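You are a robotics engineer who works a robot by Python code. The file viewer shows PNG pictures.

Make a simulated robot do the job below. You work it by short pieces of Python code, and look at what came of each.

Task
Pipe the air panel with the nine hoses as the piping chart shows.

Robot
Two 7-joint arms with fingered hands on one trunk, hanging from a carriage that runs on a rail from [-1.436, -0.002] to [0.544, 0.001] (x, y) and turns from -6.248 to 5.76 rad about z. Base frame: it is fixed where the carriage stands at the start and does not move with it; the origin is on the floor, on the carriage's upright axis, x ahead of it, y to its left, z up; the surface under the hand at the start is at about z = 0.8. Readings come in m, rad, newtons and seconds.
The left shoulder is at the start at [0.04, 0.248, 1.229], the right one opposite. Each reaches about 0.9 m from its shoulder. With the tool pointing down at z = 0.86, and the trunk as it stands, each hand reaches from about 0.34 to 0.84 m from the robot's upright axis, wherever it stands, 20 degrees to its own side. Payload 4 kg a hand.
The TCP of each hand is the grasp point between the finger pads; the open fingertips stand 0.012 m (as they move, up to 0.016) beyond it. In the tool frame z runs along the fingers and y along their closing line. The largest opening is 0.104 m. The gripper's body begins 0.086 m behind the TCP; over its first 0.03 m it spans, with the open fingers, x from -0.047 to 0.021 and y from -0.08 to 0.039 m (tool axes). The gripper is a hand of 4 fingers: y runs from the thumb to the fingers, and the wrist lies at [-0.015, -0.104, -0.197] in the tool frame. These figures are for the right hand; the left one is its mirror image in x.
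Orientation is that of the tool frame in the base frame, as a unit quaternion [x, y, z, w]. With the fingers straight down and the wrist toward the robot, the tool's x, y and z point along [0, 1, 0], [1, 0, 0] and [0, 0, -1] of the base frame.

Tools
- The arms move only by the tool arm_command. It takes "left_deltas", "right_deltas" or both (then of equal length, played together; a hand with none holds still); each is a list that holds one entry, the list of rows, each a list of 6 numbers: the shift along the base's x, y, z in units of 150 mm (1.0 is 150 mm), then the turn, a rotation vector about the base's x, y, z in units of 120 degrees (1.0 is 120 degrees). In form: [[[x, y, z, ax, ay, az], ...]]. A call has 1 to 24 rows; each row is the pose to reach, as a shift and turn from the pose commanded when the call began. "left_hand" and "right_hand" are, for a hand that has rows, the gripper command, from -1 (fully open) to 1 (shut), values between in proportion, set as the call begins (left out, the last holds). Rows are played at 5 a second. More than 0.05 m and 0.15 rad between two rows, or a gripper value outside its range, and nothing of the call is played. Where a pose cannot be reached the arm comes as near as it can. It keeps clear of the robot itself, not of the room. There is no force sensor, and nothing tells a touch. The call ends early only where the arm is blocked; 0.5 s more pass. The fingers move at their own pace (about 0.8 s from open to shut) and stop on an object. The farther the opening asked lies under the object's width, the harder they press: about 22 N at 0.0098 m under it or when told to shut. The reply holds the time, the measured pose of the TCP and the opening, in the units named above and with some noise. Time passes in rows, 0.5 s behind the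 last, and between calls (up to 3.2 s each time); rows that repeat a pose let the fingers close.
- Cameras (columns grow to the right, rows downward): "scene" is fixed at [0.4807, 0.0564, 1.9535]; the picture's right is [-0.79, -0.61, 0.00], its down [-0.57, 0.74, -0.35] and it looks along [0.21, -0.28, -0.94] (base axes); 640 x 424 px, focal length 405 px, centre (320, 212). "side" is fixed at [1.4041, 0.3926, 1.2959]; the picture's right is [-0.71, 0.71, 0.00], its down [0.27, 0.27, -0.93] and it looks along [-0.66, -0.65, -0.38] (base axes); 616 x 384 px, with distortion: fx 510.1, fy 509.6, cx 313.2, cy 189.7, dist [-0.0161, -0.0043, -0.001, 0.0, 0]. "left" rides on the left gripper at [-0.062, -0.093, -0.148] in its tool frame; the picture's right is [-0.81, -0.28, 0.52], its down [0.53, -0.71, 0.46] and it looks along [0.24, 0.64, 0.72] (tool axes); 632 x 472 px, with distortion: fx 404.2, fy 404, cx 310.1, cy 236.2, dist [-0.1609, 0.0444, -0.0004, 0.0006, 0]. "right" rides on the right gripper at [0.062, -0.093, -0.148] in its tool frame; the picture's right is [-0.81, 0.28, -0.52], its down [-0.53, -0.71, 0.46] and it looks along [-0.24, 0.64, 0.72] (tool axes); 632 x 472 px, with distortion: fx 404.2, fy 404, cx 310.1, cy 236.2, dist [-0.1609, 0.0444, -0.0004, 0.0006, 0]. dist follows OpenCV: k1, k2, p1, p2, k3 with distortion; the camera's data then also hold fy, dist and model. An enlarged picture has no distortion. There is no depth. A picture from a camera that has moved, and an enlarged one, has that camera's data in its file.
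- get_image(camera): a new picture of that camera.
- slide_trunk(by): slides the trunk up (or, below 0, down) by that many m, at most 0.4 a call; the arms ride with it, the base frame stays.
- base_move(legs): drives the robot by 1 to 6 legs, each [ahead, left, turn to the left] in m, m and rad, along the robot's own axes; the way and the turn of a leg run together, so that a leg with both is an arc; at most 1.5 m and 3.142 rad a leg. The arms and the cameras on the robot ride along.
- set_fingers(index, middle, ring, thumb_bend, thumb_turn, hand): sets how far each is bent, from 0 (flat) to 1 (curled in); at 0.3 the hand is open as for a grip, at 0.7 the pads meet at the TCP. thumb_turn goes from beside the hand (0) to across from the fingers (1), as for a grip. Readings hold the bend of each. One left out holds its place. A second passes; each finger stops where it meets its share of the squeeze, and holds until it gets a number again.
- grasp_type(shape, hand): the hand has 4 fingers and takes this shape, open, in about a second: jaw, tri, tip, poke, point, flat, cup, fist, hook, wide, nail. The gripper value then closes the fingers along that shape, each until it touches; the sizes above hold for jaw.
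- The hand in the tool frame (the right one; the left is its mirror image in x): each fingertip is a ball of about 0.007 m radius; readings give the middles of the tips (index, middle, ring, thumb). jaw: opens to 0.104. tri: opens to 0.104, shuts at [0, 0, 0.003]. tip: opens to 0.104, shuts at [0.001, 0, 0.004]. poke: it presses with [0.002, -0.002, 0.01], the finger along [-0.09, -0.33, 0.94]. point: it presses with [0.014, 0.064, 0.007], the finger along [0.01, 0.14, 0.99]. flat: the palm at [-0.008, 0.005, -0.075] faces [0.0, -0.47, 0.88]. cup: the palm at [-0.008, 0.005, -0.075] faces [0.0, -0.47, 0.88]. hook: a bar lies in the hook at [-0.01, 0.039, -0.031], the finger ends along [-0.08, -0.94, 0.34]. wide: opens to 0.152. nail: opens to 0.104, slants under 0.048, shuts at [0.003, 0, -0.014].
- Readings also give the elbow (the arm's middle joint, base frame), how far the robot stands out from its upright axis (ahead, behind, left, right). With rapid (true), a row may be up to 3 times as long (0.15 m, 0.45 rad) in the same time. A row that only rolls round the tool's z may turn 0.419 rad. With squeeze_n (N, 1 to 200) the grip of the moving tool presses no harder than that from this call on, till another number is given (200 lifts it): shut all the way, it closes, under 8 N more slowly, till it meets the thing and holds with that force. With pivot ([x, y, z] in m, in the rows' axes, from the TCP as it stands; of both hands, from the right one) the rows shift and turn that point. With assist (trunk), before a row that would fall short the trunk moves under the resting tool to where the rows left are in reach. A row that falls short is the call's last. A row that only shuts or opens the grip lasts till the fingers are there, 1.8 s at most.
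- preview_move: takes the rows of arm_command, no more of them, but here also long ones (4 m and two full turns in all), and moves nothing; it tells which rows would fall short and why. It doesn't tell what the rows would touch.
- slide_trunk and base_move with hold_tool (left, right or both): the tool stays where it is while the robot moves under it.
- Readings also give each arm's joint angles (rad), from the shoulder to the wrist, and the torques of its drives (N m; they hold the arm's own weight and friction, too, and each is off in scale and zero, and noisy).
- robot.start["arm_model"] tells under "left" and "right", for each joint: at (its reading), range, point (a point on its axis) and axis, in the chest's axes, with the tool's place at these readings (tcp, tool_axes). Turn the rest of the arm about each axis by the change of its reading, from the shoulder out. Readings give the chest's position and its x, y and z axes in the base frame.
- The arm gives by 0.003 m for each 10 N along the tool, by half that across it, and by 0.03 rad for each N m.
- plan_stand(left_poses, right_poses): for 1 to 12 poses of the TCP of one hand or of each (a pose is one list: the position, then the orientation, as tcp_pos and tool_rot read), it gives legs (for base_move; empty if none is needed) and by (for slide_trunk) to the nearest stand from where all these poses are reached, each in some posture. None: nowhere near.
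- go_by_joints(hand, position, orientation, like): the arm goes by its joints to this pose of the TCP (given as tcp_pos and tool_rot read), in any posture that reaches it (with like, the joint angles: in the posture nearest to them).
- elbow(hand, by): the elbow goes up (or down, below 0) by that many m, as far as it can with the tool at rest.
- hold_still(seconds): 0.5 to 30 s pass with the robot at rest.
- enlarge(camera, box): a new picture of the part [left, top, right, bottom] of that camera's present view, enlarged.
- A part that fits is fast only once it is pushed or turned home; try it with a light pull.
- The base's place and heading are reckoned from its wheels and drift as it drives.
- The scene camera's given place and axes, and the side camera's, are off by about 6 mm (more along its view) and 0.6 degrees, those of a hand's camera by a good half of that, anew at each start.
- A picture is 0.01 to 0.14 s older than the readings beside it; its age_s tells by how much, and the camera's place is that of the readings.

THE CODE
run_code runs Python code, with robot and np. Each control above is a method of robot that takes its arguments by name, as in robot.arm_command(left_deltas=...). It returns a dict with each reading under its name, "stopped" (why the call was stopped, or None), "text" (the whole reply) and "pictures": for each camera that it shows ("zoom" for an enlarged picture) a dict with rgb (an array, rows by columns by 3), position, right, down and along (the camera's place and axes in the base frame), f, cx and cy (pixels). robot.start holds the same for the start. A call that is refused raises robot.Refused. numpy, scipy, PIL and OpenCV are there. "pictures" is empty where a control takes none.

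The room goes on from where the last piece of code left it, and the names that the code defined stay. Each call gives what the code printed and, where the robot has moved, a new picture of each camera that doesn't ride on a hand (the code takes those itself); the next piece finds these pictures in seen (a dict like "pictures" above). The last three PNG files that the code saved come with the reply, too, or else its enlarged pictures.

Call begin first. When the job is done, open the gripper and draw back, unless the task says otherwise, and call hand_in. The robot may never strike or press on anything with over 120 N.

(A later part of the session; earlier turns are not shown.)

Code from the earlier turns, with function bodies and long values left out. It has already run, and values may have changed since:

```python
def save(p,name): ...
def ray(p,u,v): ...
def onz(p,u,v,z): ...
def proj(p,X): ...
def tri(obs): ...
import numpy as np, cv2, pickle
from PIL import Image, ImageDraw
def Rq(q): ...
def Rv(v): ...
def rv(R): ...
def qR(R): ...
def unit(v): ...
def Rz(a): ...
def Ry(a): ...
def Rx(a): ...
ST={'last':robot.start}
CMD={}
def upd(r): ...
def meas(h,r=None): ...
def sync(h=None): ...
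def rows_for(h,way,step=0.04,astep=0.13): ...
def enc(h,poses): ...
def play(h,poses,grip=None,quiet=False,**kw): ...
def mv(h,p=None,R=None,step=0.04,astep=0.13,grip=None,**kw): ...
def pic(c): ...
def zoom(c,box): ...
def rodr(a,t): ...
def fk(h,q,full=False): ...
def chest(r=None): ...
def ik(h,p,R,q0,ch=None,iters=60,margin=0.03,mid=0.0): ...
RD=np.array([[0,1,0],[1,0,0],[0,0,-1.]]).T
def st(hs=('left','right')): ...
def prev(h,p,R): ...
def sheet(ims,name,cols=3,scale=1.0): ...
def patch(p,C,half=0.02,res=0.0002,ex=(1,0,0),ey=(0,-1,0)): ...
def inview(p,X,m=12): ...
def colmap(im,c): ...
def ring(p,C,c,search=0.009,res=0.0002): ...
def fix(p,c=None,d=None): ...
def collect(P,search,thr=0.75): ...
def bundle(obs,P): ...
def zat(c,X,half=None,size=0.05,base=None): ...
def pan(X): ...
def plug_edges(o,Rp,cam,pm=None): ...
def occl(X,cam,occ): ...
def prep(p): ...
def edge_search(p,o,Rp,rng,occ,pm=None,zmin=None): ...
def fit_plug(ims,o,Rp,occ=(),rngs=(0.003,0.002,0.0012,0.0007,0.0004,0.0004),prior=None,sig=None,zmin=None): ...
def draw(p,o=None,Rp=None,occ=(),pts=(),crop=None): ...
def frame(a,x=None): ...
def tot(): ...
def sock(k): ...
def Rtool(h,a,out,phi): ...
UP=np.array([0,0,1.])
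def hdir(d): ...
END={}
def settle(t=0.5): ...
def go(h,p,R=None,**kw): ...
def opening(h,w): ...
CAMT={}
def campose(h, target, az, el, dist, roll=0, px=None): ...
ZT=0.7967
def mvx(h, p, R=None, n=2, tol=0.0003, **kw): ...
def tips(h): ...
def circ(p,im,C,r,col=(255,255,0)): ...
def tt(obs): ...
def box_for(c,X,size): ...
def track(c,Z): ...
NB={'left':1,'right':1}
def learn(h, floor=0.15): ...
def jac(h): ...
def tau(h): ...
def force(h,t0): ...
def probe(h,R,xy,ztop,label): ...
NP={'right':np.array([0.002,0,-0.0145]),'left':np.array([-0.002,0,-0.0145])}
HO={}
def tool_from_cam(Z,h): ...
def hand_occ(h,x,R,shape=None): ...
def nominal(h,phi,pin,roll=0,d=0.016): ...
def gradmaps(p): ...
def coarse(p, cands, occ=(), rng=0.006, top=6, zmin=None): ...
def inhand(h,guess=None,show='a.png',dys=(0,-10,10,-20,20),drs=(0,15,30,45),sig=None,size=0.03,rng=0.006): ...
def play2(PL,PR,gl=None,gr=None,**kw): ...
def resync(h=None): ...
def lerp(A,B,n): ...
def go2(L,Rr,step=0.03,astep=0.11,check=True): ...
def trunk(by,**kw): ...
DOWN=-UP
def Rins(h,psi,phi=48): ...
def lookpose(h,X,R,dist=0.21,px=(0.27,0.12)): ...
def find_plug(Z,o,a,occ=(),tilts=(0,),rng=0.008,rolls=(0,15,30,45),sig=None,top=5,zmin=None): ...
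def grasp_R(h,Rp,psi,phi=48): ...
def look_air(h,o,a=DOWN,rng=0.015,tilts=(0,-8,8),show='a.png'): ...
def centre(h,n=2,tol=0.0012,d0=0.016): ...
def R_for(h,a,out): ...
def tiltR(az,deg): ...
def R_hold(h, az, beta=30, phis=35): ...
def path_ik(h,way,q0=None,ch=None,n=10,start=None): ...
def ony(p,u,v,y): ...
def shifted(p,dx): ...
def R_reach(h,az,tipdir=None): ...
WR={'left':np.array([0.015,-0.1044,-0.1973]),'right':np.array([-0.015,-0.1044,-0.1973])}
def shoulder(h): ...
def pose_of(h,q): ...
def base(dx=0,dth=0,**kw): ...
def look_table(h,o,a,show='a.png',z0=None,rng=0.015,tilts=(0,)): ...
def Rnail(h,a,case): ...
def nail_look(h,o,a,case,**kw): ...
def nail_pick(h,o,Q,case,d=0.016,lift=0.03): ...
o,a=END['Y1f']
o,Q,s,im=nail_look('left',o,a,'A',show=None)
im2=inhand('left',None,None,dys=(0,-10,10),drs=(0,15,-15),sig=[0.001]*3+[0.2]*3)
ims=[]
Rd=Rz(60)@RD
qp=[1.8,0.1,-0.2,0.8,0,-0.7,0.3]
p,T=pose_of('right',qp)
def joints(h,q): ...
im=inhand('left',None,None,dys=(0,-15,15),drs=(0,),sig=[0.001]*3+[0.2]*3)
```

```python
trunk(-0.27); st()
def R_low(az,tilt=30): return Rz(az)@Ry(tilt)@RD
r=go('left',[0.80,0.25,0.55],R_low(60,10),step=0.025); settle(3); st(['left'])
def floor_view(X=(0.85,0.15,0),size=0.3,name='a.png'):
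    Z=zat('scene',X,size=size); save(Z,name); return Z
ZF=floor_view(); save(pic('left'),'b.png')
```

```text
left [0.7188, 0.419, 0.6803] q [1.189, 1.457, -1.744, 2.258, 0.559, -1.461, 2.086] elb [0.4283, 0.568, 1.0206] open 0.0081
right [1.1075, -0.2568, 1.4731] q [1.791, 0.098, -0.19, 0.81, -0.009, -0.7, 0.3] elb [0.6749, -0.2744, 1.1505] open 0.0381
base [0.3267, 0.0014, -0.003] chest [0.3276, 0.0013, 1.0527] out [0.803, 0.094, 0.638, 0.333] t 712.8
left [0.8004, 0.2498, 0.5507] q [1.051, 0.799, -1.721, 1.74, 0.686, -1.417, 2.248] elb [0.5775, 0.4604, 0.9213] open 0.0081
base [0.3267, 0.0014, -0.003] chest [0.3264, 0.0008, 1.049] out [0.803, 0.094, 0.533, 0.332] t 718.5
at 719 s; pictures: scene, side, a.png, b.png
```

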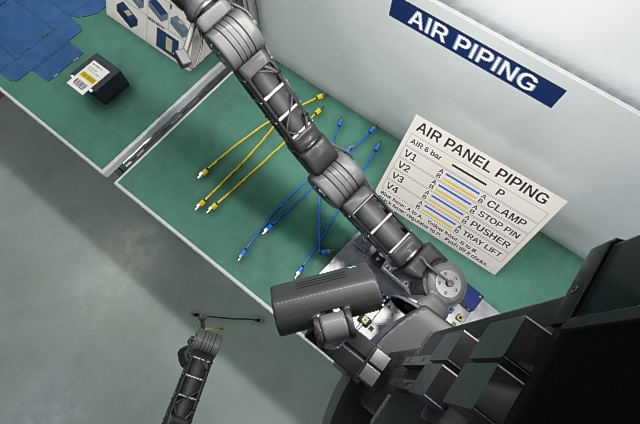

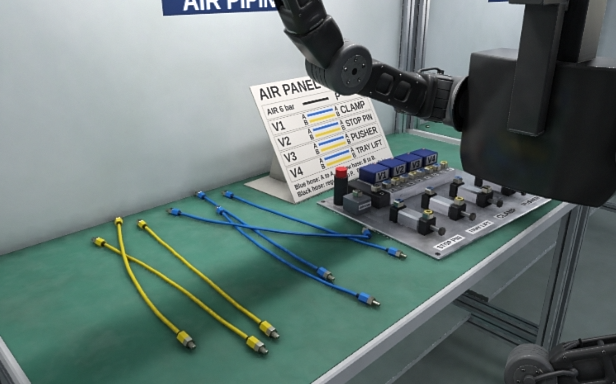

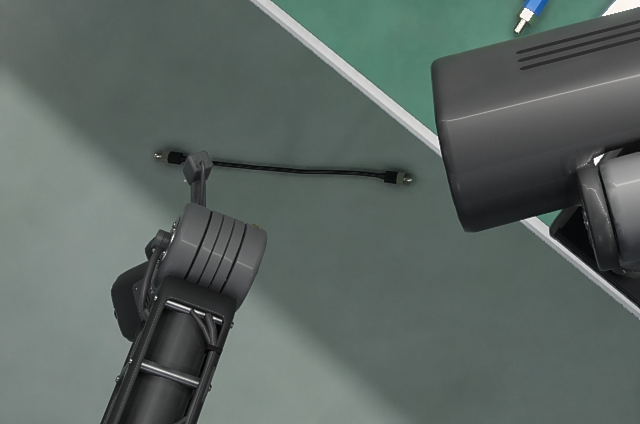

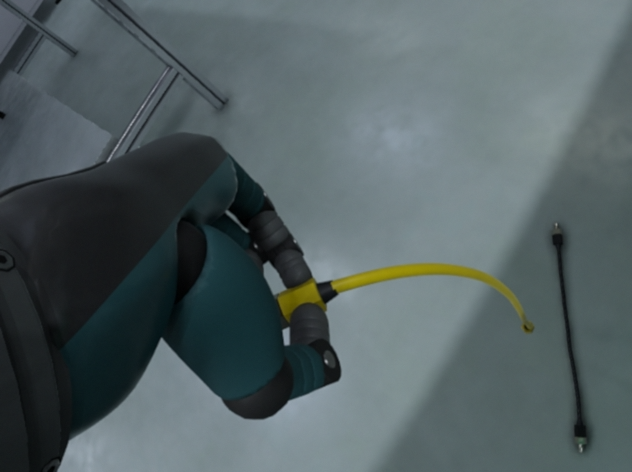

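```python
Lf=fix(pic('left')); Y=onz(Lf,528,327,0.10); A_=onz(Lf,558,238,0.007); B_=onz(Lf,580,432,0.007); M_=onz(Lf,566,335,0.003); print(Y,A_,B_,M_)
pull=hdir(140); tgt=M_-pull*0.085; d=tgt-Y; d[2]=0; print(d)
r=go('left',CMD['left'][0]+d+DOWN*0.03,step=0.012); settle(5); st(['left'])
ims=[pic('left')]
r=go('left',CMD['left'][0]+DOWN*0.075+pull*0.01,step=0.012); settle(1); ims.append(pic('left'))
sheet(ims,'a.png',2)
```

```text
[0.892 0.191 0.1  ] [1.056  0.2202 0.007 ] [0.8043 0.0598 0.007 ] [0.9203 0.1413 0.003 ]
[ 0.0933 -0.1042  0.    ]
left [0.8926, 0.1462, 0.5212] q [1.044, 0.356, -1.662, 1.194, 0.745, -1.377, 2.133] elb [0.6362, 0.3344, 0.8896] open 0.0081
base [0.3267, 0.0014, -0.003] chest [0.3264, 0.0008, 1.0491] out [0.803, 0.094, 0.406, 0.332] t 730.2
at 733 s; pictures: scene, side, a.png
```

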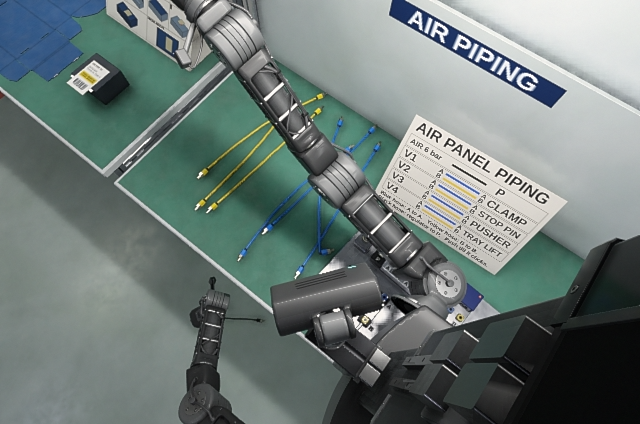

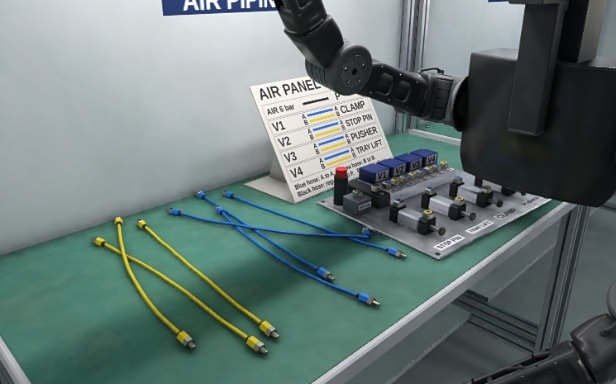

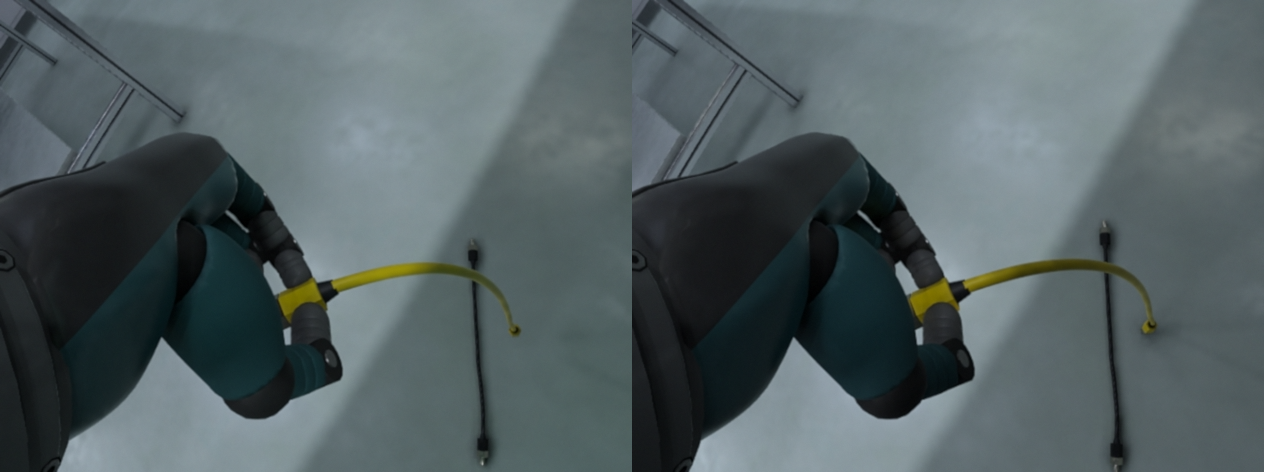

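```python
p0=CMD['left'][0].copy(); print(p0)
go('left',p0+UP*0.035-pull*0.02,step=0.012); settle(2)
Yp=np.array([0.985,0.087,0.01]); ims=[zat('left',Yp,size=0.09)]
go('left',p0+pull*0.06,step=0.008); settle(); ims.append(zat('left',Yp,size=0.09))
go('left',p0+pull*0.14+DOWN*0.05,step=0.01); settle(); ims.append(zat('left',Yp,size=0.09))
ims.append(zat('scene',Yp,size=0.15)); sheet(ims,'a.png',2,0.8)
```

```text
[0.8857 0.1522 0.445 ]
at 743 s; pictures: scene, side, a.png
```

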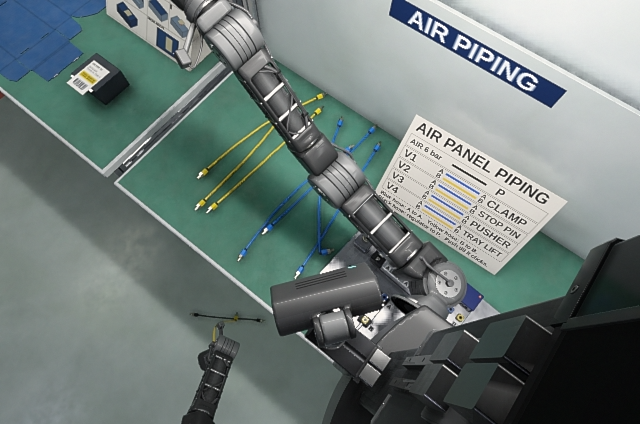

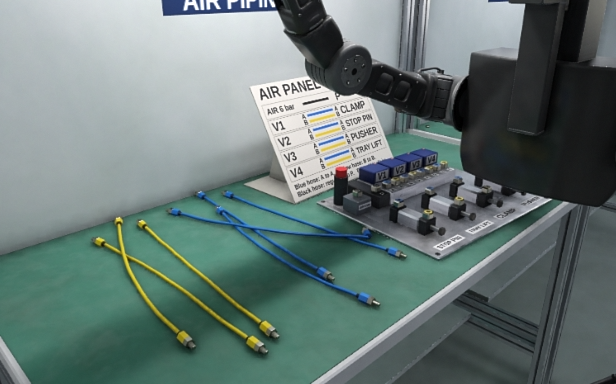

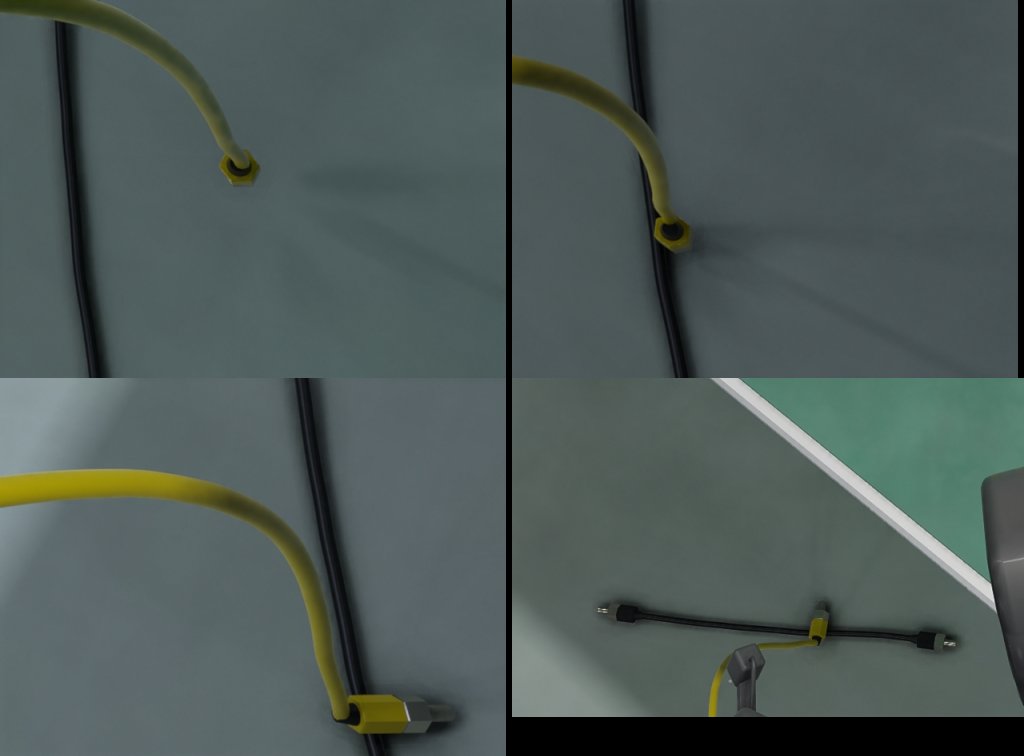

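```python
go('left',p0+pull*0.06,step=0.012); go('left',p0+pull*0.04+UP*0.04,step=0.012)
p1=p0-pull*0.075+hdir(33)*0.03; print(p1)
go('left',p1+pull*0.04+UP*0.04,step=0.012); settle(4); st(['left'])
go('left',p1+pull*0.06,step=0.008); go('left',p1+pull*0.14+DOWN*0.05,step=0.01); settle(); ims=[zat('scene',Yp,size=0.15)]
go('left',p1+pull*0.24+DOWN*0.13,R_low(55,15),step=0.012); settle(); ims.append(zat('scene',Yp,size=0.15)); st(['left'])
sheet(ims,'a.png',2)
```

```text
[0.9683 0.1203 0.445 ]
left [0.9379, 0.1466, 0.4847] q [1.012, 0.161, -1.656, 0.771, 0.778, -1.208, 1.979] elb [0.6416, 0.2689, 0.8761] open 0.0085
base [0.3267, 0.0014, -0.003] chest [0.3263, -0.0001, 1.0495] out [0.803, 0.094, 0.342, 0.332] t 752.6
left [0.7843, 0.2752, 0.3155] q [0.717, 0.433, -1.773, 0.867, 0.639, -0.801, 2.084] elb [0.5664, 0.358, 0.8137] open 0.0085
base [0.3267, 0.0014, -0.003] chest [0.3268, 0.0021, 1.0494] out [0.803, 0.094, 0.43, 0.332] t 760.4
at 761 s; pictures: scene, side, a.png
```

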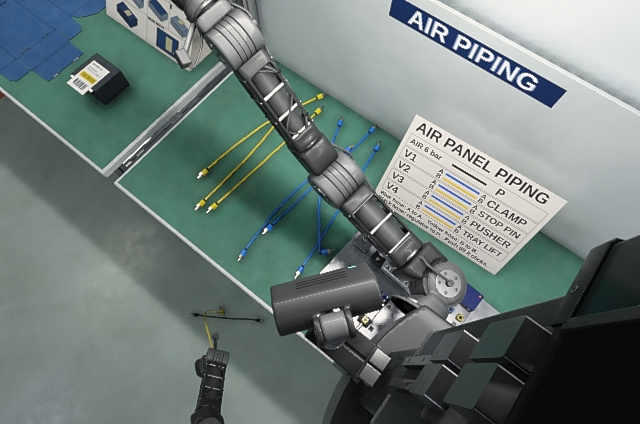

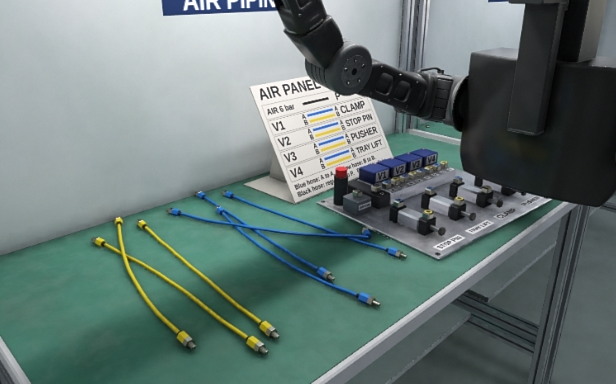

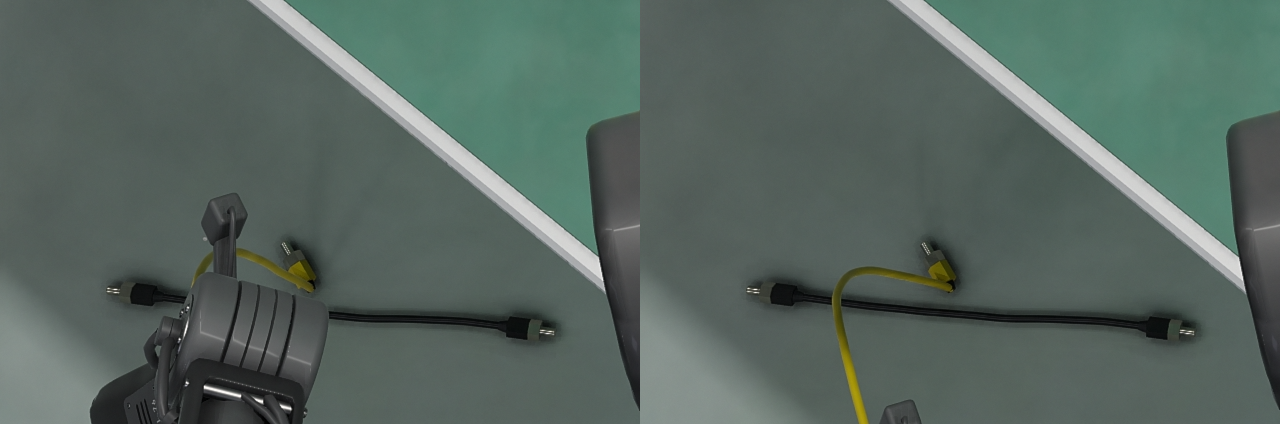

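```python
def reach_z(h,xy,R,L=0.672):
    sh=shoulder(h); w=R@WR[h]; d=np.linalg.norm(np.array(xy)+w[:2]-sh[:2]); return sh[2]-np.sqrt(L*L-d*d)-w[2]
trunk(-0.022); print(chest()[0])
Rq_=R_low(70,30)
ims=[]
for xy in ((0.68,0.28),(0.59,0.28),(0.53,0.29),(0.47,0.30)):
    z=reach_z('left',xy,Rq_); r=go('left',[*xy,z],Rq_,step=0.008); settle(); print(xy,round(z,3),r['left_joint angles'] if r else None)
    ims.append(zat('scene',[0.85,0.17,0],size=0.2))
sheet(ims,'a.png',2,0.8)
```

```text
[0.3273 0.0009 1.0289]
(0.68, 0.28) 0.207 [0.485, 0.311, -1.646, 0.471, 1.049, -0.485, 1.82]
(0.59, 0.28) 0.168 [0.337, 0.284, -1.649, 0.424, 0.892, -0.361, 1.976]
(0.53, 0.29) 0.152 [0.243, 0.302, -1.639, 0.429, 0.691, -0.293, 2.162]
(0.47, 0.3) 0.142 [0.155, 0.333, -1.639, 0.456, 0.4, -0.25, 2.454]
at 776 s; pictures: scene, side, a.png
```

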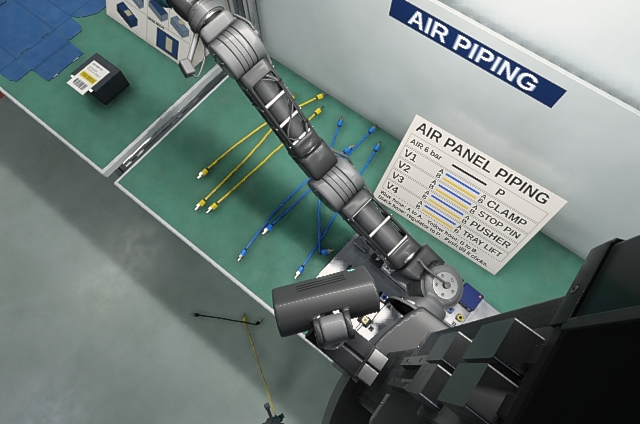

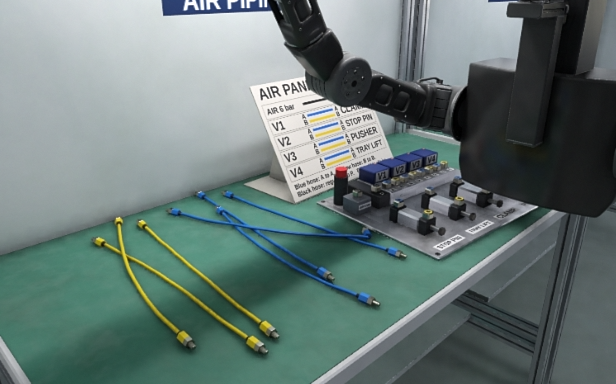

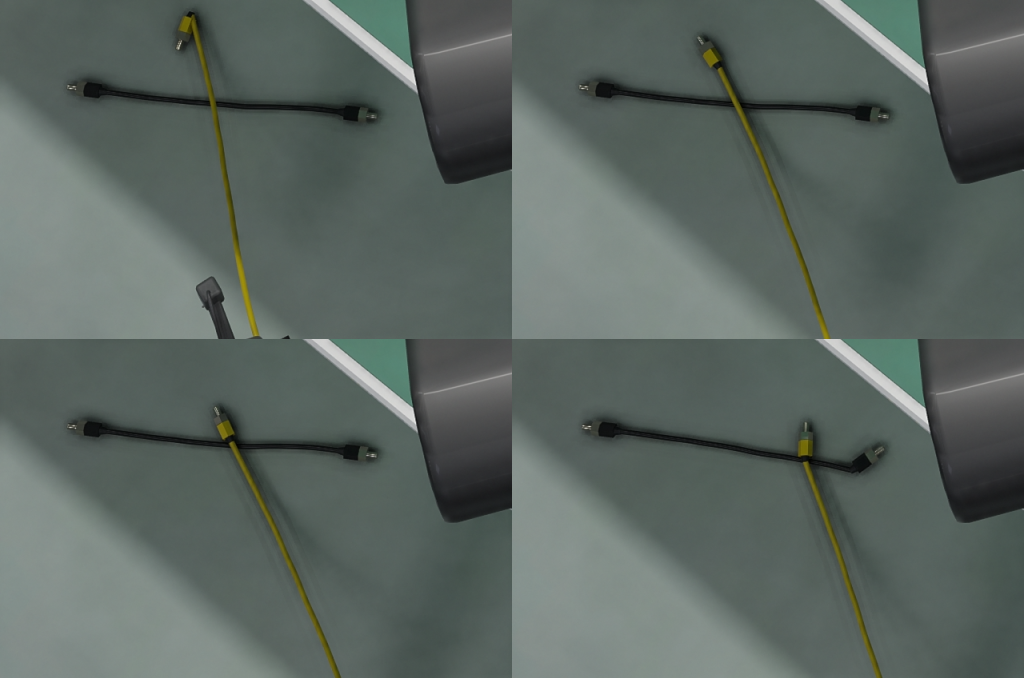

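```python
go('left',[0.62,0.26,0.30],step=0.02); go('left',[0.80,0.20,0.44],R_low(60,12),step=0.02); go('left',[0.80,0.22,0.52],R_low(60,10),step=0.02)
base(0,-20); st()
r=go('left',[0.98,0.20,0.50],R_low(60,10),step=0.015); settle(4)
Lf=fix(pic('left')); save(Lf,'a.png'); save(zat('scene',[0.95,0.17,0],size=0.2),'b.png')
im=inhand('left',None,'c.png',dys=(0,-15,15),drs=(0,),sig=[0.001]*3+[0.2]*3)
```

```text
!! base stopped in leg 1: the robot was blocked (the scanner: something stands in an arm's way); the commanded pose is now the measured one
left [0.8442, 0.0747, 0.5174] q [0.915, 0.731, -1.573, 1.7, 0.604, -1.482, 2.21] elb [0.6878, 0.3538, 0.8686] open 0.0079
right [1.0005, -0.4693, 1.4505] q [1.801, 0.096, -0.188, 0.794, -0.01, -0.696, 0.297] elb [0.5808, -0.3604, 1.1318] open 0.0381
base [0.3254, 0.0004, -0.29] chest [0.3268, -0.0, 1.0273] out [0.803, 0.094, 0.511, 0.332] t 790.1
left pinch pt [-1.7 -0.4 -8.7] phi -106.4 skew -2.3 roll(30=flat) 20 score 0.8
at 797 s; pictures: scene, side, a.png, b.png, c.png
```

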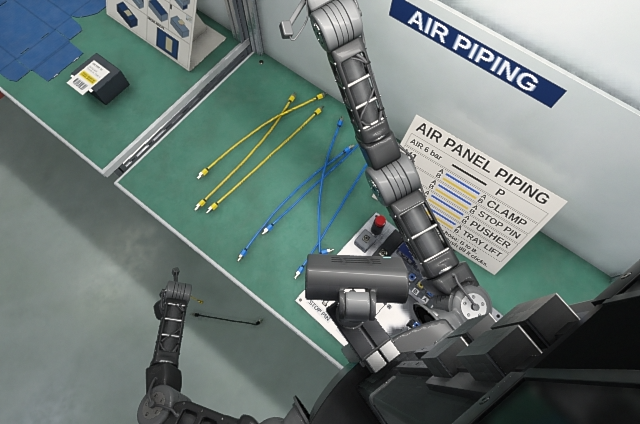

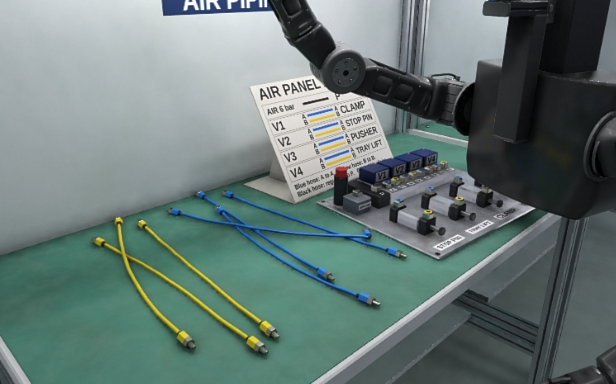

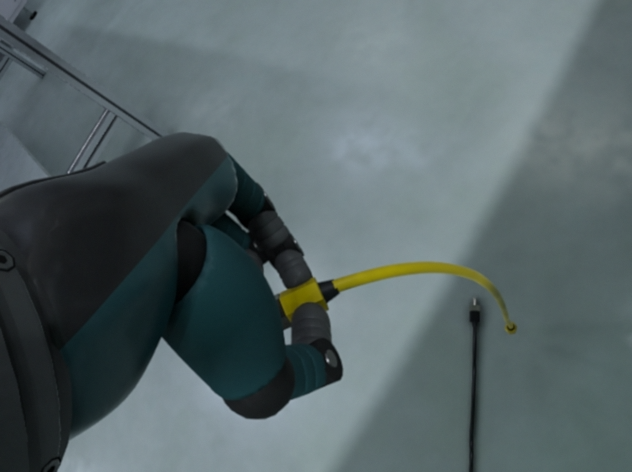

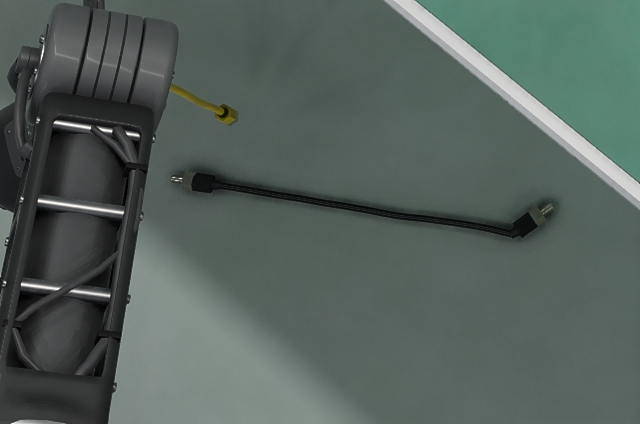

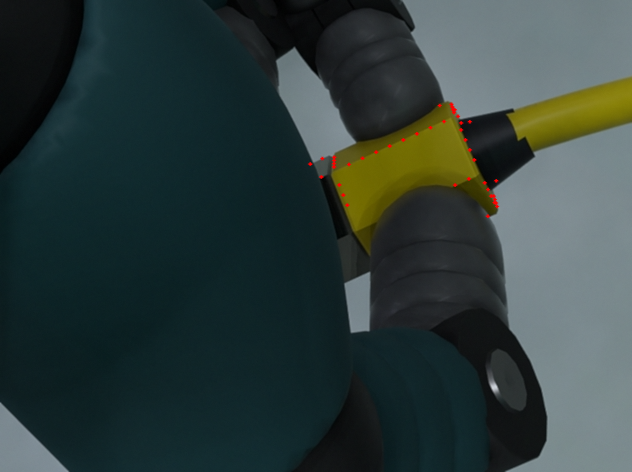

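```python
Y=onz(Lf,511,328,0.085); Bf=onz(Lf,475,322,0.007); print(Y,Bf)
def lay(P,pull_az,yaw,hang,end_d=0.43,step=0.01):
    # P: where the hanging plug is to touch down; hang: its xy offset from the TCP
    u=hdir(pull_az); top=np.r_[(np.array(P[:2])-hang[:2]),0.485]
    if go('left',top-u*0.015,R_low(yaw,10),step=0.012) is None: return
    settle(3); go('left',top+u*0.02+DOWN*0.05,step=0.008)
    for dist,z,t in ((0.20,0.39,12),(0.29,0.33,18),(0.36,0.265,25)):
        R=R_low(yaw,t); xy=np.array(P[:2])+u[:2]*dist; z=max(z,reach_z('left',xy,R)); r=go('left',[*xy,z],R,step=step)
        if r is None or r['bad']: return
    return True
def pull_to(xy,yaw,step=0.007):
    R=R_low(yaw,30); z=reach_z('left',xy,R); r=go('left',[*xy,z],R,step=step); settle(); print('hand',np.round([*xy,z],3)); return r
hang=Y-CMD['left'][0]; hook=Bf-hdir(29)*0.05; P=hook-hdir(148)*0.10; print(hook,P)
lay(P,148,60,hang); ims=[zat('scene',[0.88,0.2,0],size=0.2)]
for d in (0.47,0.55,0.63):
    pull_to(P[:2]+hdir(150)[:2]*d,60); ims.append(zat('scene',[0.88,0.2,0],size=0.2))
sheet(ims,'a.png',2,0.8)
```

```text
[1.0555 0.1551 0.085 ] [1.0445 0.2108 0.007 ]
[1.0007 0.1866 0.007 ] [1.0855 0.1336 0.007 ]
hand [0.679 0.369 0.193]
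hand [0.609 0.409 0.182]
hand [0.54  0.449 0.182]
at 824 s; pictures: scene, side, a.png
```

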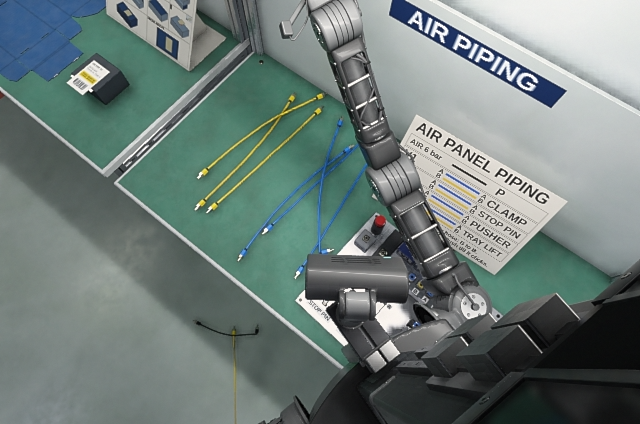

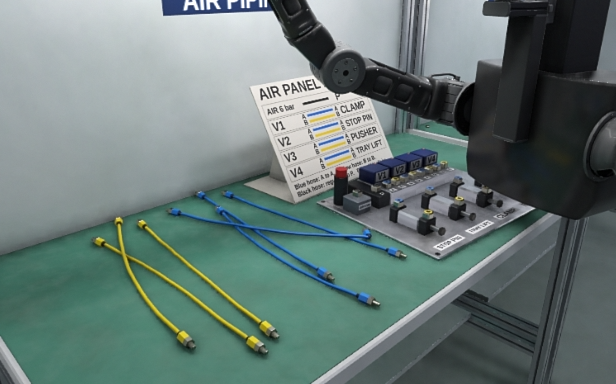

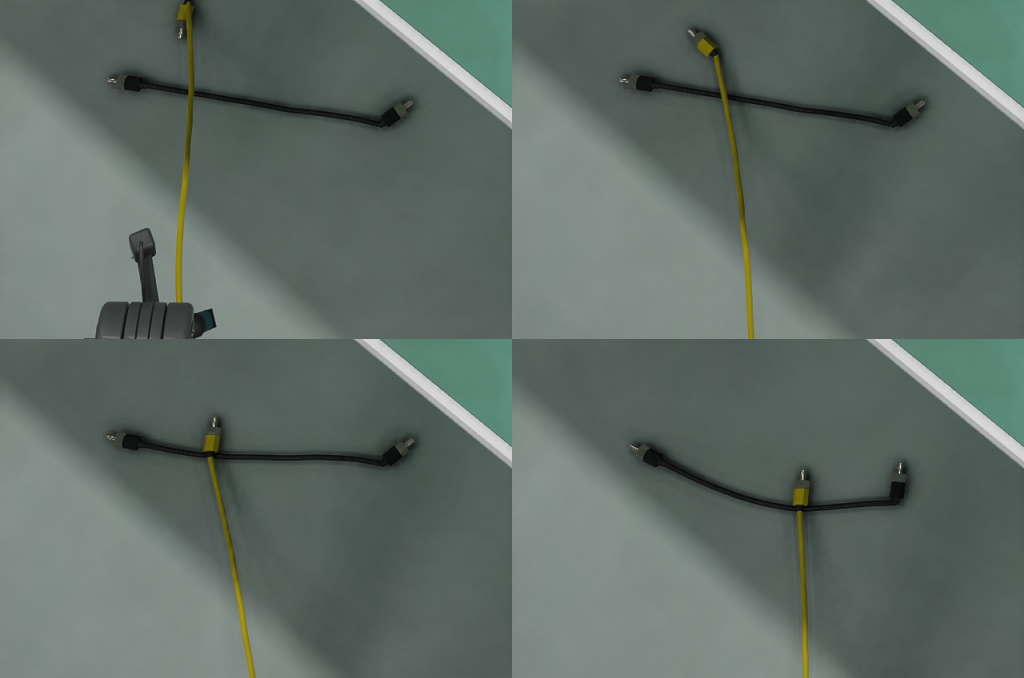

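```python
ims=[]
for xy in ((0.49,0.44),(0.44,0.41),(0.39,0.38),(0.34,0.35)):
    pull_to(xy,70); ims.append(zat('scene',[0.82,0.22,0],size=0.17))
sheet(ims,'a.png',2,0.8)
```

```text
hand [0.49  0.44  0.173]
hand [0.44  0.41  0.162]
hand [0.39  0.38  0.155]
hand [0.34  0.35  0.155]
at 835 s; pictures: scene, side, a.png
```

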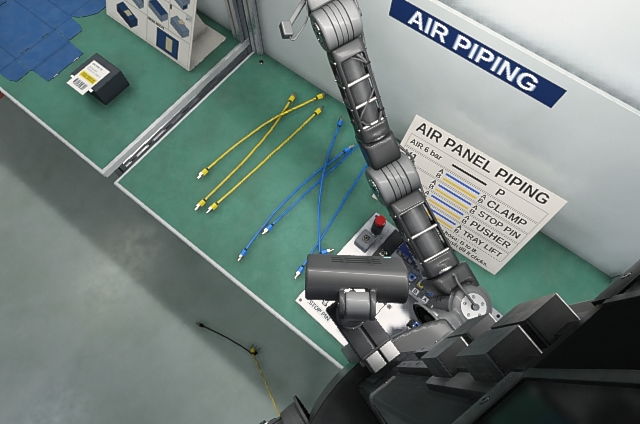

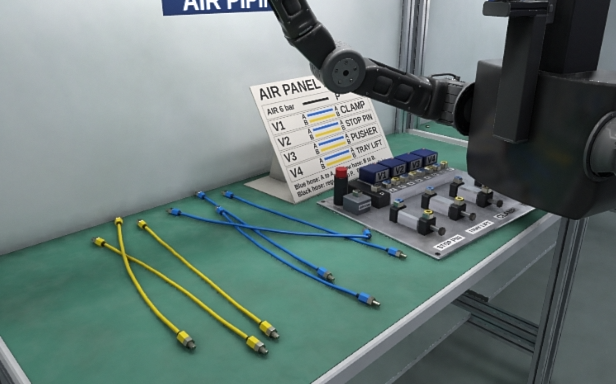

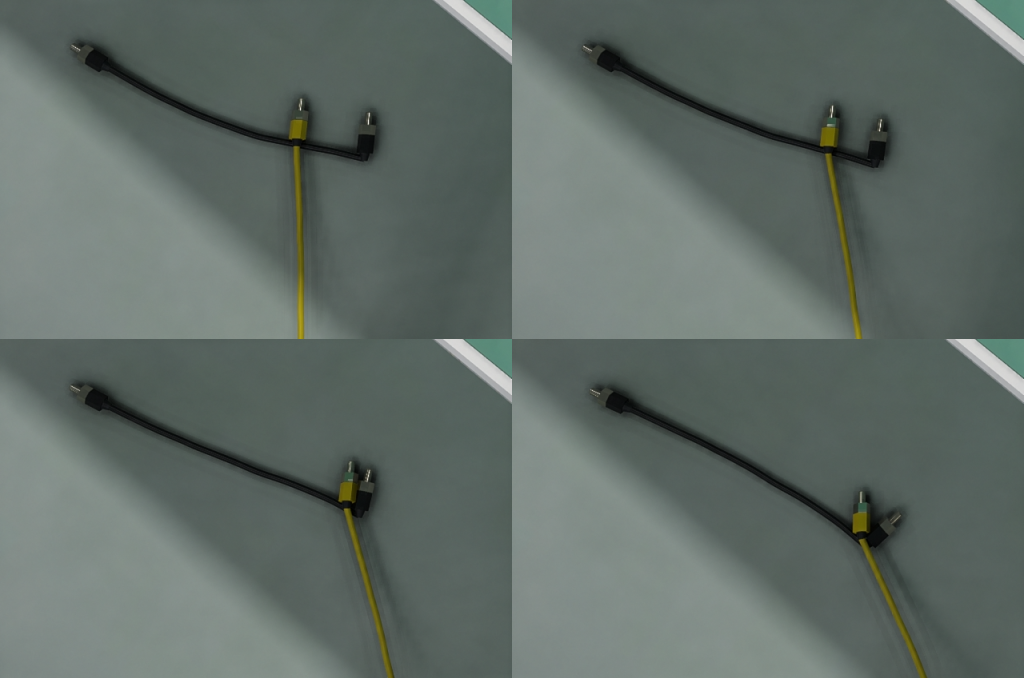

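```python
ims=[]
for xy in ((0.315,0.345),(0.29,0.34),(0.265,0.335),(0.24,0.33)):
    pull_to(xy,75,step=0.005); ims.append(zat('scene',[0.76,0.22,0],size=0.13))
sheet(ims,'a.png',2,0.8)
```

```text
hand [0.315 0.345 0.158]
hand [0.29  0.34  0.163]
hand [0.265 0.335 0.168]
hand [0.24  0.33  0.175]
at 844 s; pictures: scene, side, a.png
```

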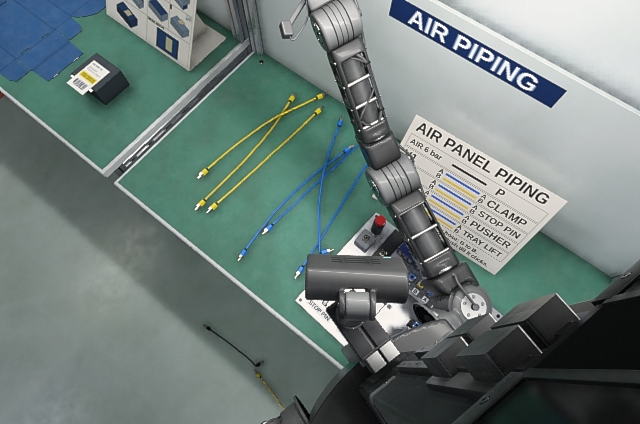

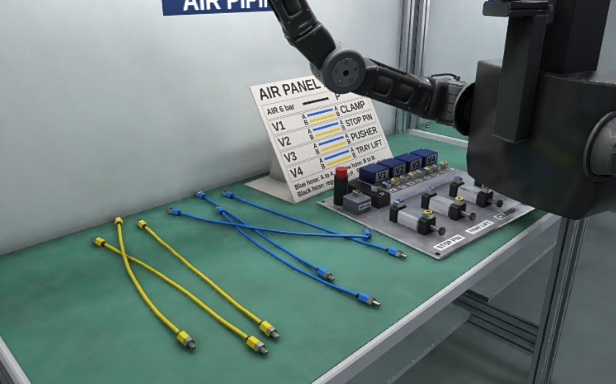

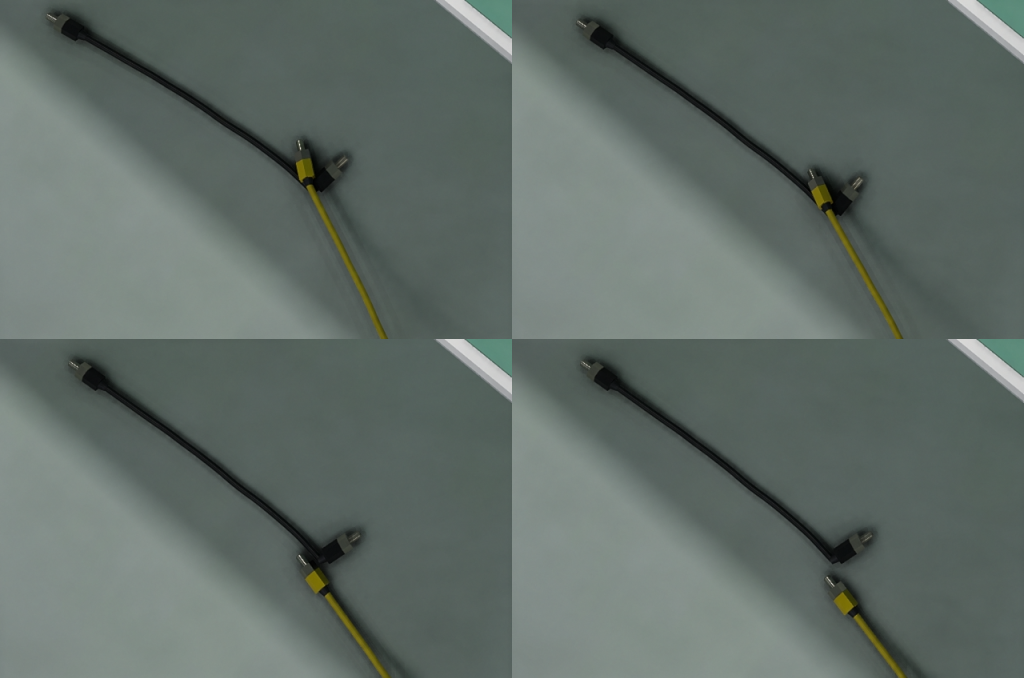

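```python
go('left',[0.40,0.32,0.30],R_low(70,20),step=0.02); go('left',[0.60,0.28,0.50],R_low(50,10),step=0.02); 
base(0,16.6); st(); r=go('left',[0.72,0.22,0.52],R_low(45,10),step=0.015); settle(3)
Lf=fix(pic('left')); save(Lf,'a.png'); ZF=zat('scene',[0.8,0.22,0],size=0.2); save(ZF,'b.png')
im=inhand('left',None,None,dys=(0,-15,15),drs=(0,),sig=[0.001]*3+[0.2]*3)
```

```text
left [0.5089, 0.3453, 0.5017] q [-0.944, 0.298, 0.026, 2.304, 2.855, 1.265, -1.66] elb [0.1353, 0.3472, 0.8209] open 0.0078
right [1.1062, -0.2599, 1.4521] q [1.799, 0.096, -0.188, 0.796, -0.01, -0.696, 0.298] elb [0.674, -0.2771, 1.1312] open 0.0381
base [0.3269, -0.0, -0.004] chest [0.3263, 0.0004, 1.0291] out [0.803, 0.267, 0.409, 0.332] t 851.7
left pinch pt [-3.3 -1.4 -9.8] phi -104.1 skew -0.9 roll(30=flat) 19 score 0.82
at 859 s; pictures: scene, side, a.png, b.png
```

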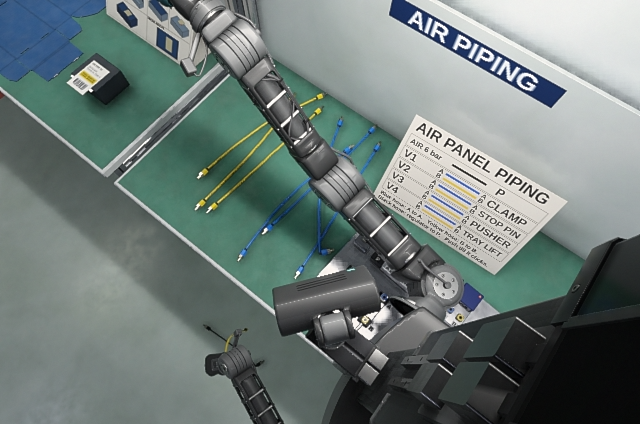

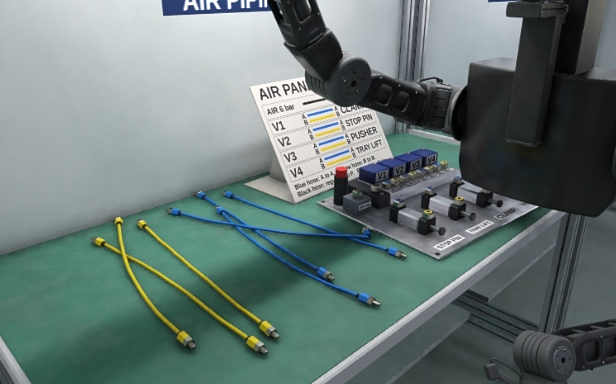

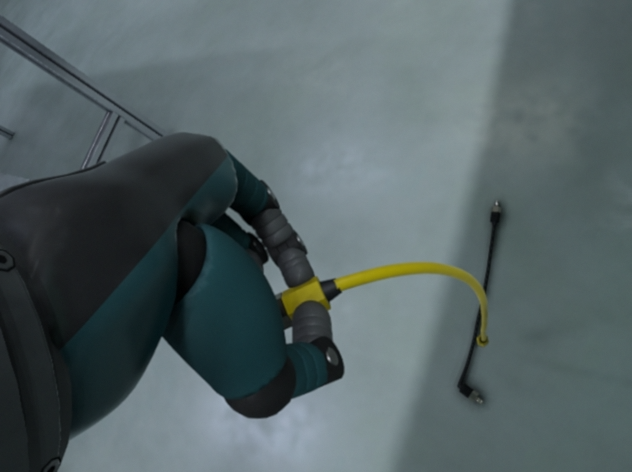

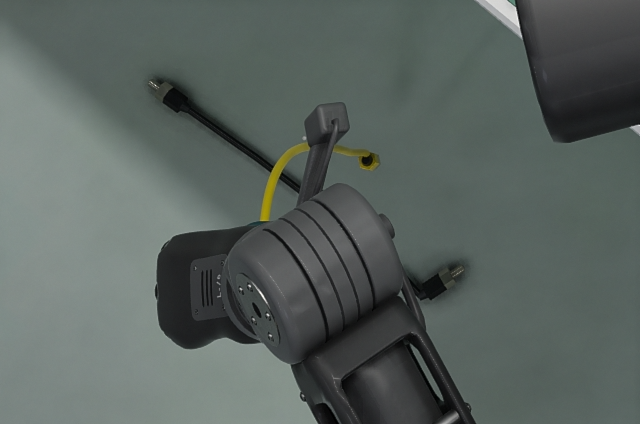

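```python
st(['left'])
print('stand',onz(Lf,165,137,0.0),onz(Lf,15,135,0.0))
Y=onz(Lf,483,341,0.10); Bf=onz(Lf,495,222,0.007); Bn=onz(Lf,461,384,0.005); print(Y,Bf,Bn)
def cam_at(p,R):
    q=dict(Lf); q['position']=p+R@CAMT['left'][0]; q['right'],q['down'],q['along']=(R@CAMT['left'][1]).T; return q
print('stand foot',onz(cam_at(np.array([0.80,0.25,0.55]),R_low(60,10)),224,103,0.0),onz(cam_at(np.array([0.55,0.33,0.85]),RD),200,382,0.0))
```

```text
left [0.7202, 0.2203, 0.5207] q [-0.209, 0.204, -0.3, 1.986, 2.845, 1.522, -2.018] elb [0.3304, 0.3045, 0.7106] open 0.0078
base [0.3269, -0.0, -0.004] chest [0.3264, 0.0003, 1.0288] out [0.803, 0.094, 0.37, 0.332] t 858.6
stand [1.078  1.1781 0.    ] [1.0702 2.4652 0.    ]
[0.7541 0.1895 0.1   ] [0.9556 0.2247 0.007 ] [0.687  0.2144 0.005 ]
stand foot [1.072  1.1468 0.    ] [ 1.0603  1.159  -0.    ]
at 859 s; pictures: none, as the robot has not moved
```

```python
hang45=Y-CMD['left'][0]; print(hang45)
go('left',[0.72,0.48,0.55],step=0.02)
def repost(h,like):
    p,R=CMD[h]; r=upd(robot.go_by_joints(hand=h,position=list(map(float,p)),orientation=list(map(float,qR(R))),like=list(map(float,like)))); settle(); learn(h,0.5); return r
repost('left',[0.9,1.2,-1.6,1.7,0.7,-1.4,2.3]); st(['left'])
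go('left',[0.70,0.22,0.52],step=0.02); settle(4); Lf=fix(pic('left')); save(Lf,'a.png'); st(['left'])
```

```text
[ 0.0341 -0.0305 -0.42  ]
NOT MOVED left hand would fall short: row 2, 3 (row 2: the arm would meet the robot's body; short by 0.011 m and 0.0 rad; another posture of the arm reaches the last pose; with assist the robot looks for a place from which the rows are in reach)
left fingertips at the last pose, as now bent (base frame): [[0.731, 0.487, 0.561], [0.718, 0.492, 0.607], [0.707, 0.504, 0.615], [0.716, 0.471, 0.566]]
Traceback (most recent call last):
  File "code77", line 6, in <module>
    repost('left',[0.9,1.2,-1.6,1.7,0.7,-1.4,2.3]); st(['left'])
    ~~~~~~^^^^^^^^^^^^^^^^^^^^^^^^^^^^^^^^^^^^^^^^
  File "code77", line 5, in repost
    p,R=CMD[h]; r=upd(robot.go_by_joints(hand=h,position=list(map(float,p)),orientation=list(map(float,qR(R))),like=list(map(float,like)))); settle(); learn(h,0.5); return r
                      ~~~~~~~~~~~~~~~~~~^^^^^^^^^^^^^^^^^^^^^^^^^^^^^^^^^^^^^^^^^^^^^^^^^^^^^^^^^^^^^^^^^^^^^^^^^^^^^^^^^^^^^^^^^^^^^^^^^^
Refused: it found no way there; nothing moved
at 863 s; pictures: scene, side
```

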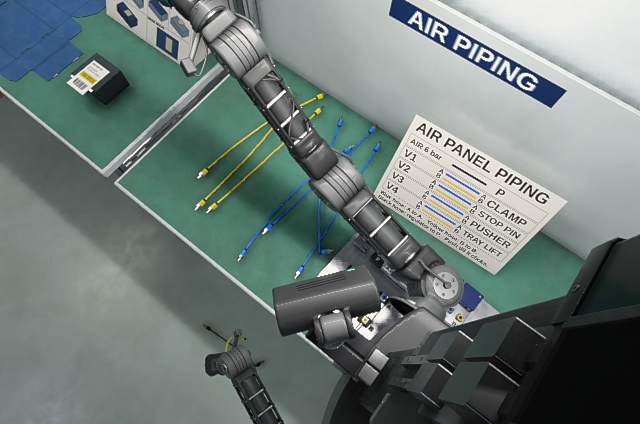

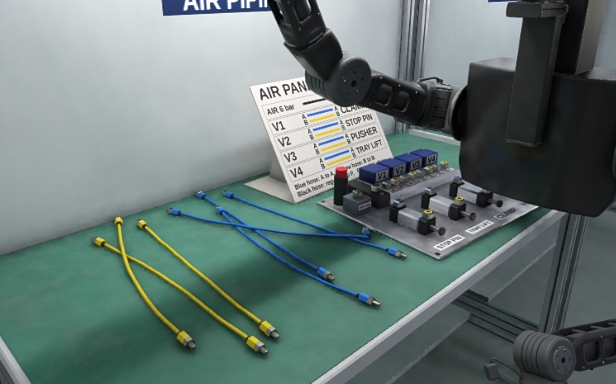

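```python
qa=[0.1,0.3,-0.3,1.3,2.7,0.4,-1.9]; p,T=pose_of('left',qa); print(p,T[:,2])
r=go('left',p,T,step=0.025,astep=0.1); st(['left'])
q=np.array(ST['last']['left_joint angles']); qb=q.copy(); qb[4]-=np.pi; qb[5]*=-1; qb[6]+=np.pi; print(qb)
repost('left',qb); st(['left'])
r=go('left',[0.74,0.30,0.55],R_low(45,10),step=0.025,astep=0.1); st(['left'])
```

```text
[0.9361 0.2704 0.4718] [ 0.4315 -0.1609 -0.8877]
left [0.9363, 0.2716, 0.4707] q [0.094, 0.284, -0.274, 1.304, 2.728, 0.394, -1.955] elb [0.4318, 0.332, 0.7189] open 0.0078
base [0.327, -0.0, -0.004] chest [0.3266, 0.0001, 1.0288] out [0.803, 0.094, 0.399, 0.332] t 868.4
[ 0.094   0.284  -0.274   1.304  -0.4136 -0.394   1.1866]
Traceback (most recent call last):
  File "code78", line 5, in <module>
    repost('left',qb); st(['left'])
    ~~~~~~^^^^^^^^^^^
  File "code77", line 5, in repost
    p,R=CMD[h]; r=upd(robot.go_by_joints(hand=h,position=list(map(float,p)),orientation=list(map(float,qR(R))),like=list(map(float,like)))); settle(); learn(h,0.5); return r
                      ~~~~~~~~~~~~~~~~~~^^^^^^^^^^^^^^^^^^^^^^^^^^^^^^^^^^^^^^^^^^^^^^^^^^^^^^^^^^^^^^^^^^^^^^^^^^^^^^^^^^^^^^^^^^^^^^^^^^
Refused: it found no way there; nothing moved
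at 868 s; pictures: scene, side
```

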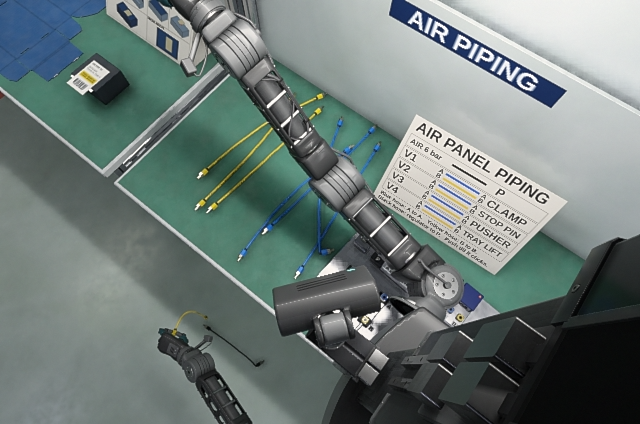

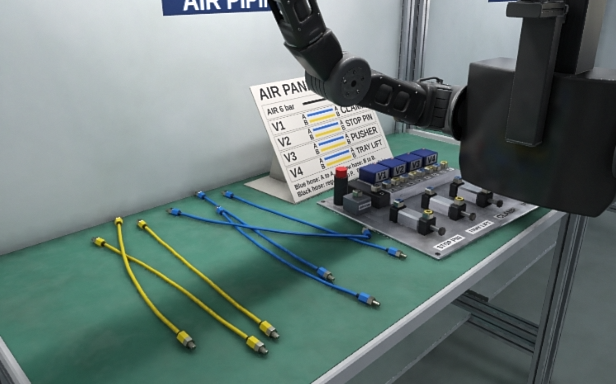

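```python
def jpath(h,qs,dq=0.15):
    q=np.array(ST['last'][h+'_joint angles']); out=[]
    for q1 in qs:
        q1=np.array(q1,float); n=int(np.ceil(np.abs(q1-q).max()/dq))
        out+=[pose_of(h,q+(q1-q)*i/n) for i in range(1,n+1)]; q=q1
    return rows_for(h,out,0.03,0.11)
P_=jpath('left',[[0.2,0.35,-0.3,1.3,2.5,0.5,-1.75],[0.2,0.35,-0.3,1.3,0.0,0.5,0.7],[0.2,0.35,-0.3,1.3,0.0,-0.6,0.8]])
print(len(P_),np.min([p for p,R in P_],0),np.max([p for p,R in P_],0))
for i in range(0,len(P_),8):
    r=play('left',P_[i:i+8]); print(r['left_joint angles'],r['left_elbow'])
    if r['bad']: break
```

```text
37 [0.948  0.1956 0.4838] [1.0202 0.344  0.695 ]
[0.166, 0.222, -0.122, 1.307, 1.827, 0.377, -1.274] [0.4501, 0.3145, 0.7198]
[0.281, 0.508, -0.546, 1.293, 1.098, 0.628, -0.185] [0.4777, 0.3908, 0.7568]
[0.365, 0.611, -0.75, 1.302, 1.025, 0.436, 0.044] [0.4901, 0.4178, 0.7765]
[0.169, 0.003, 0.147, 1.304, 0.578, -0.365, -0.305] [0.45, 0.2531, 0.7133]
[0.175, 0.003, 0.148, 1.299, 0.033, -0.606, 0.211] [0.4545, 0.2572, 0.7143]
at 882 s; pictures: scene, side
```

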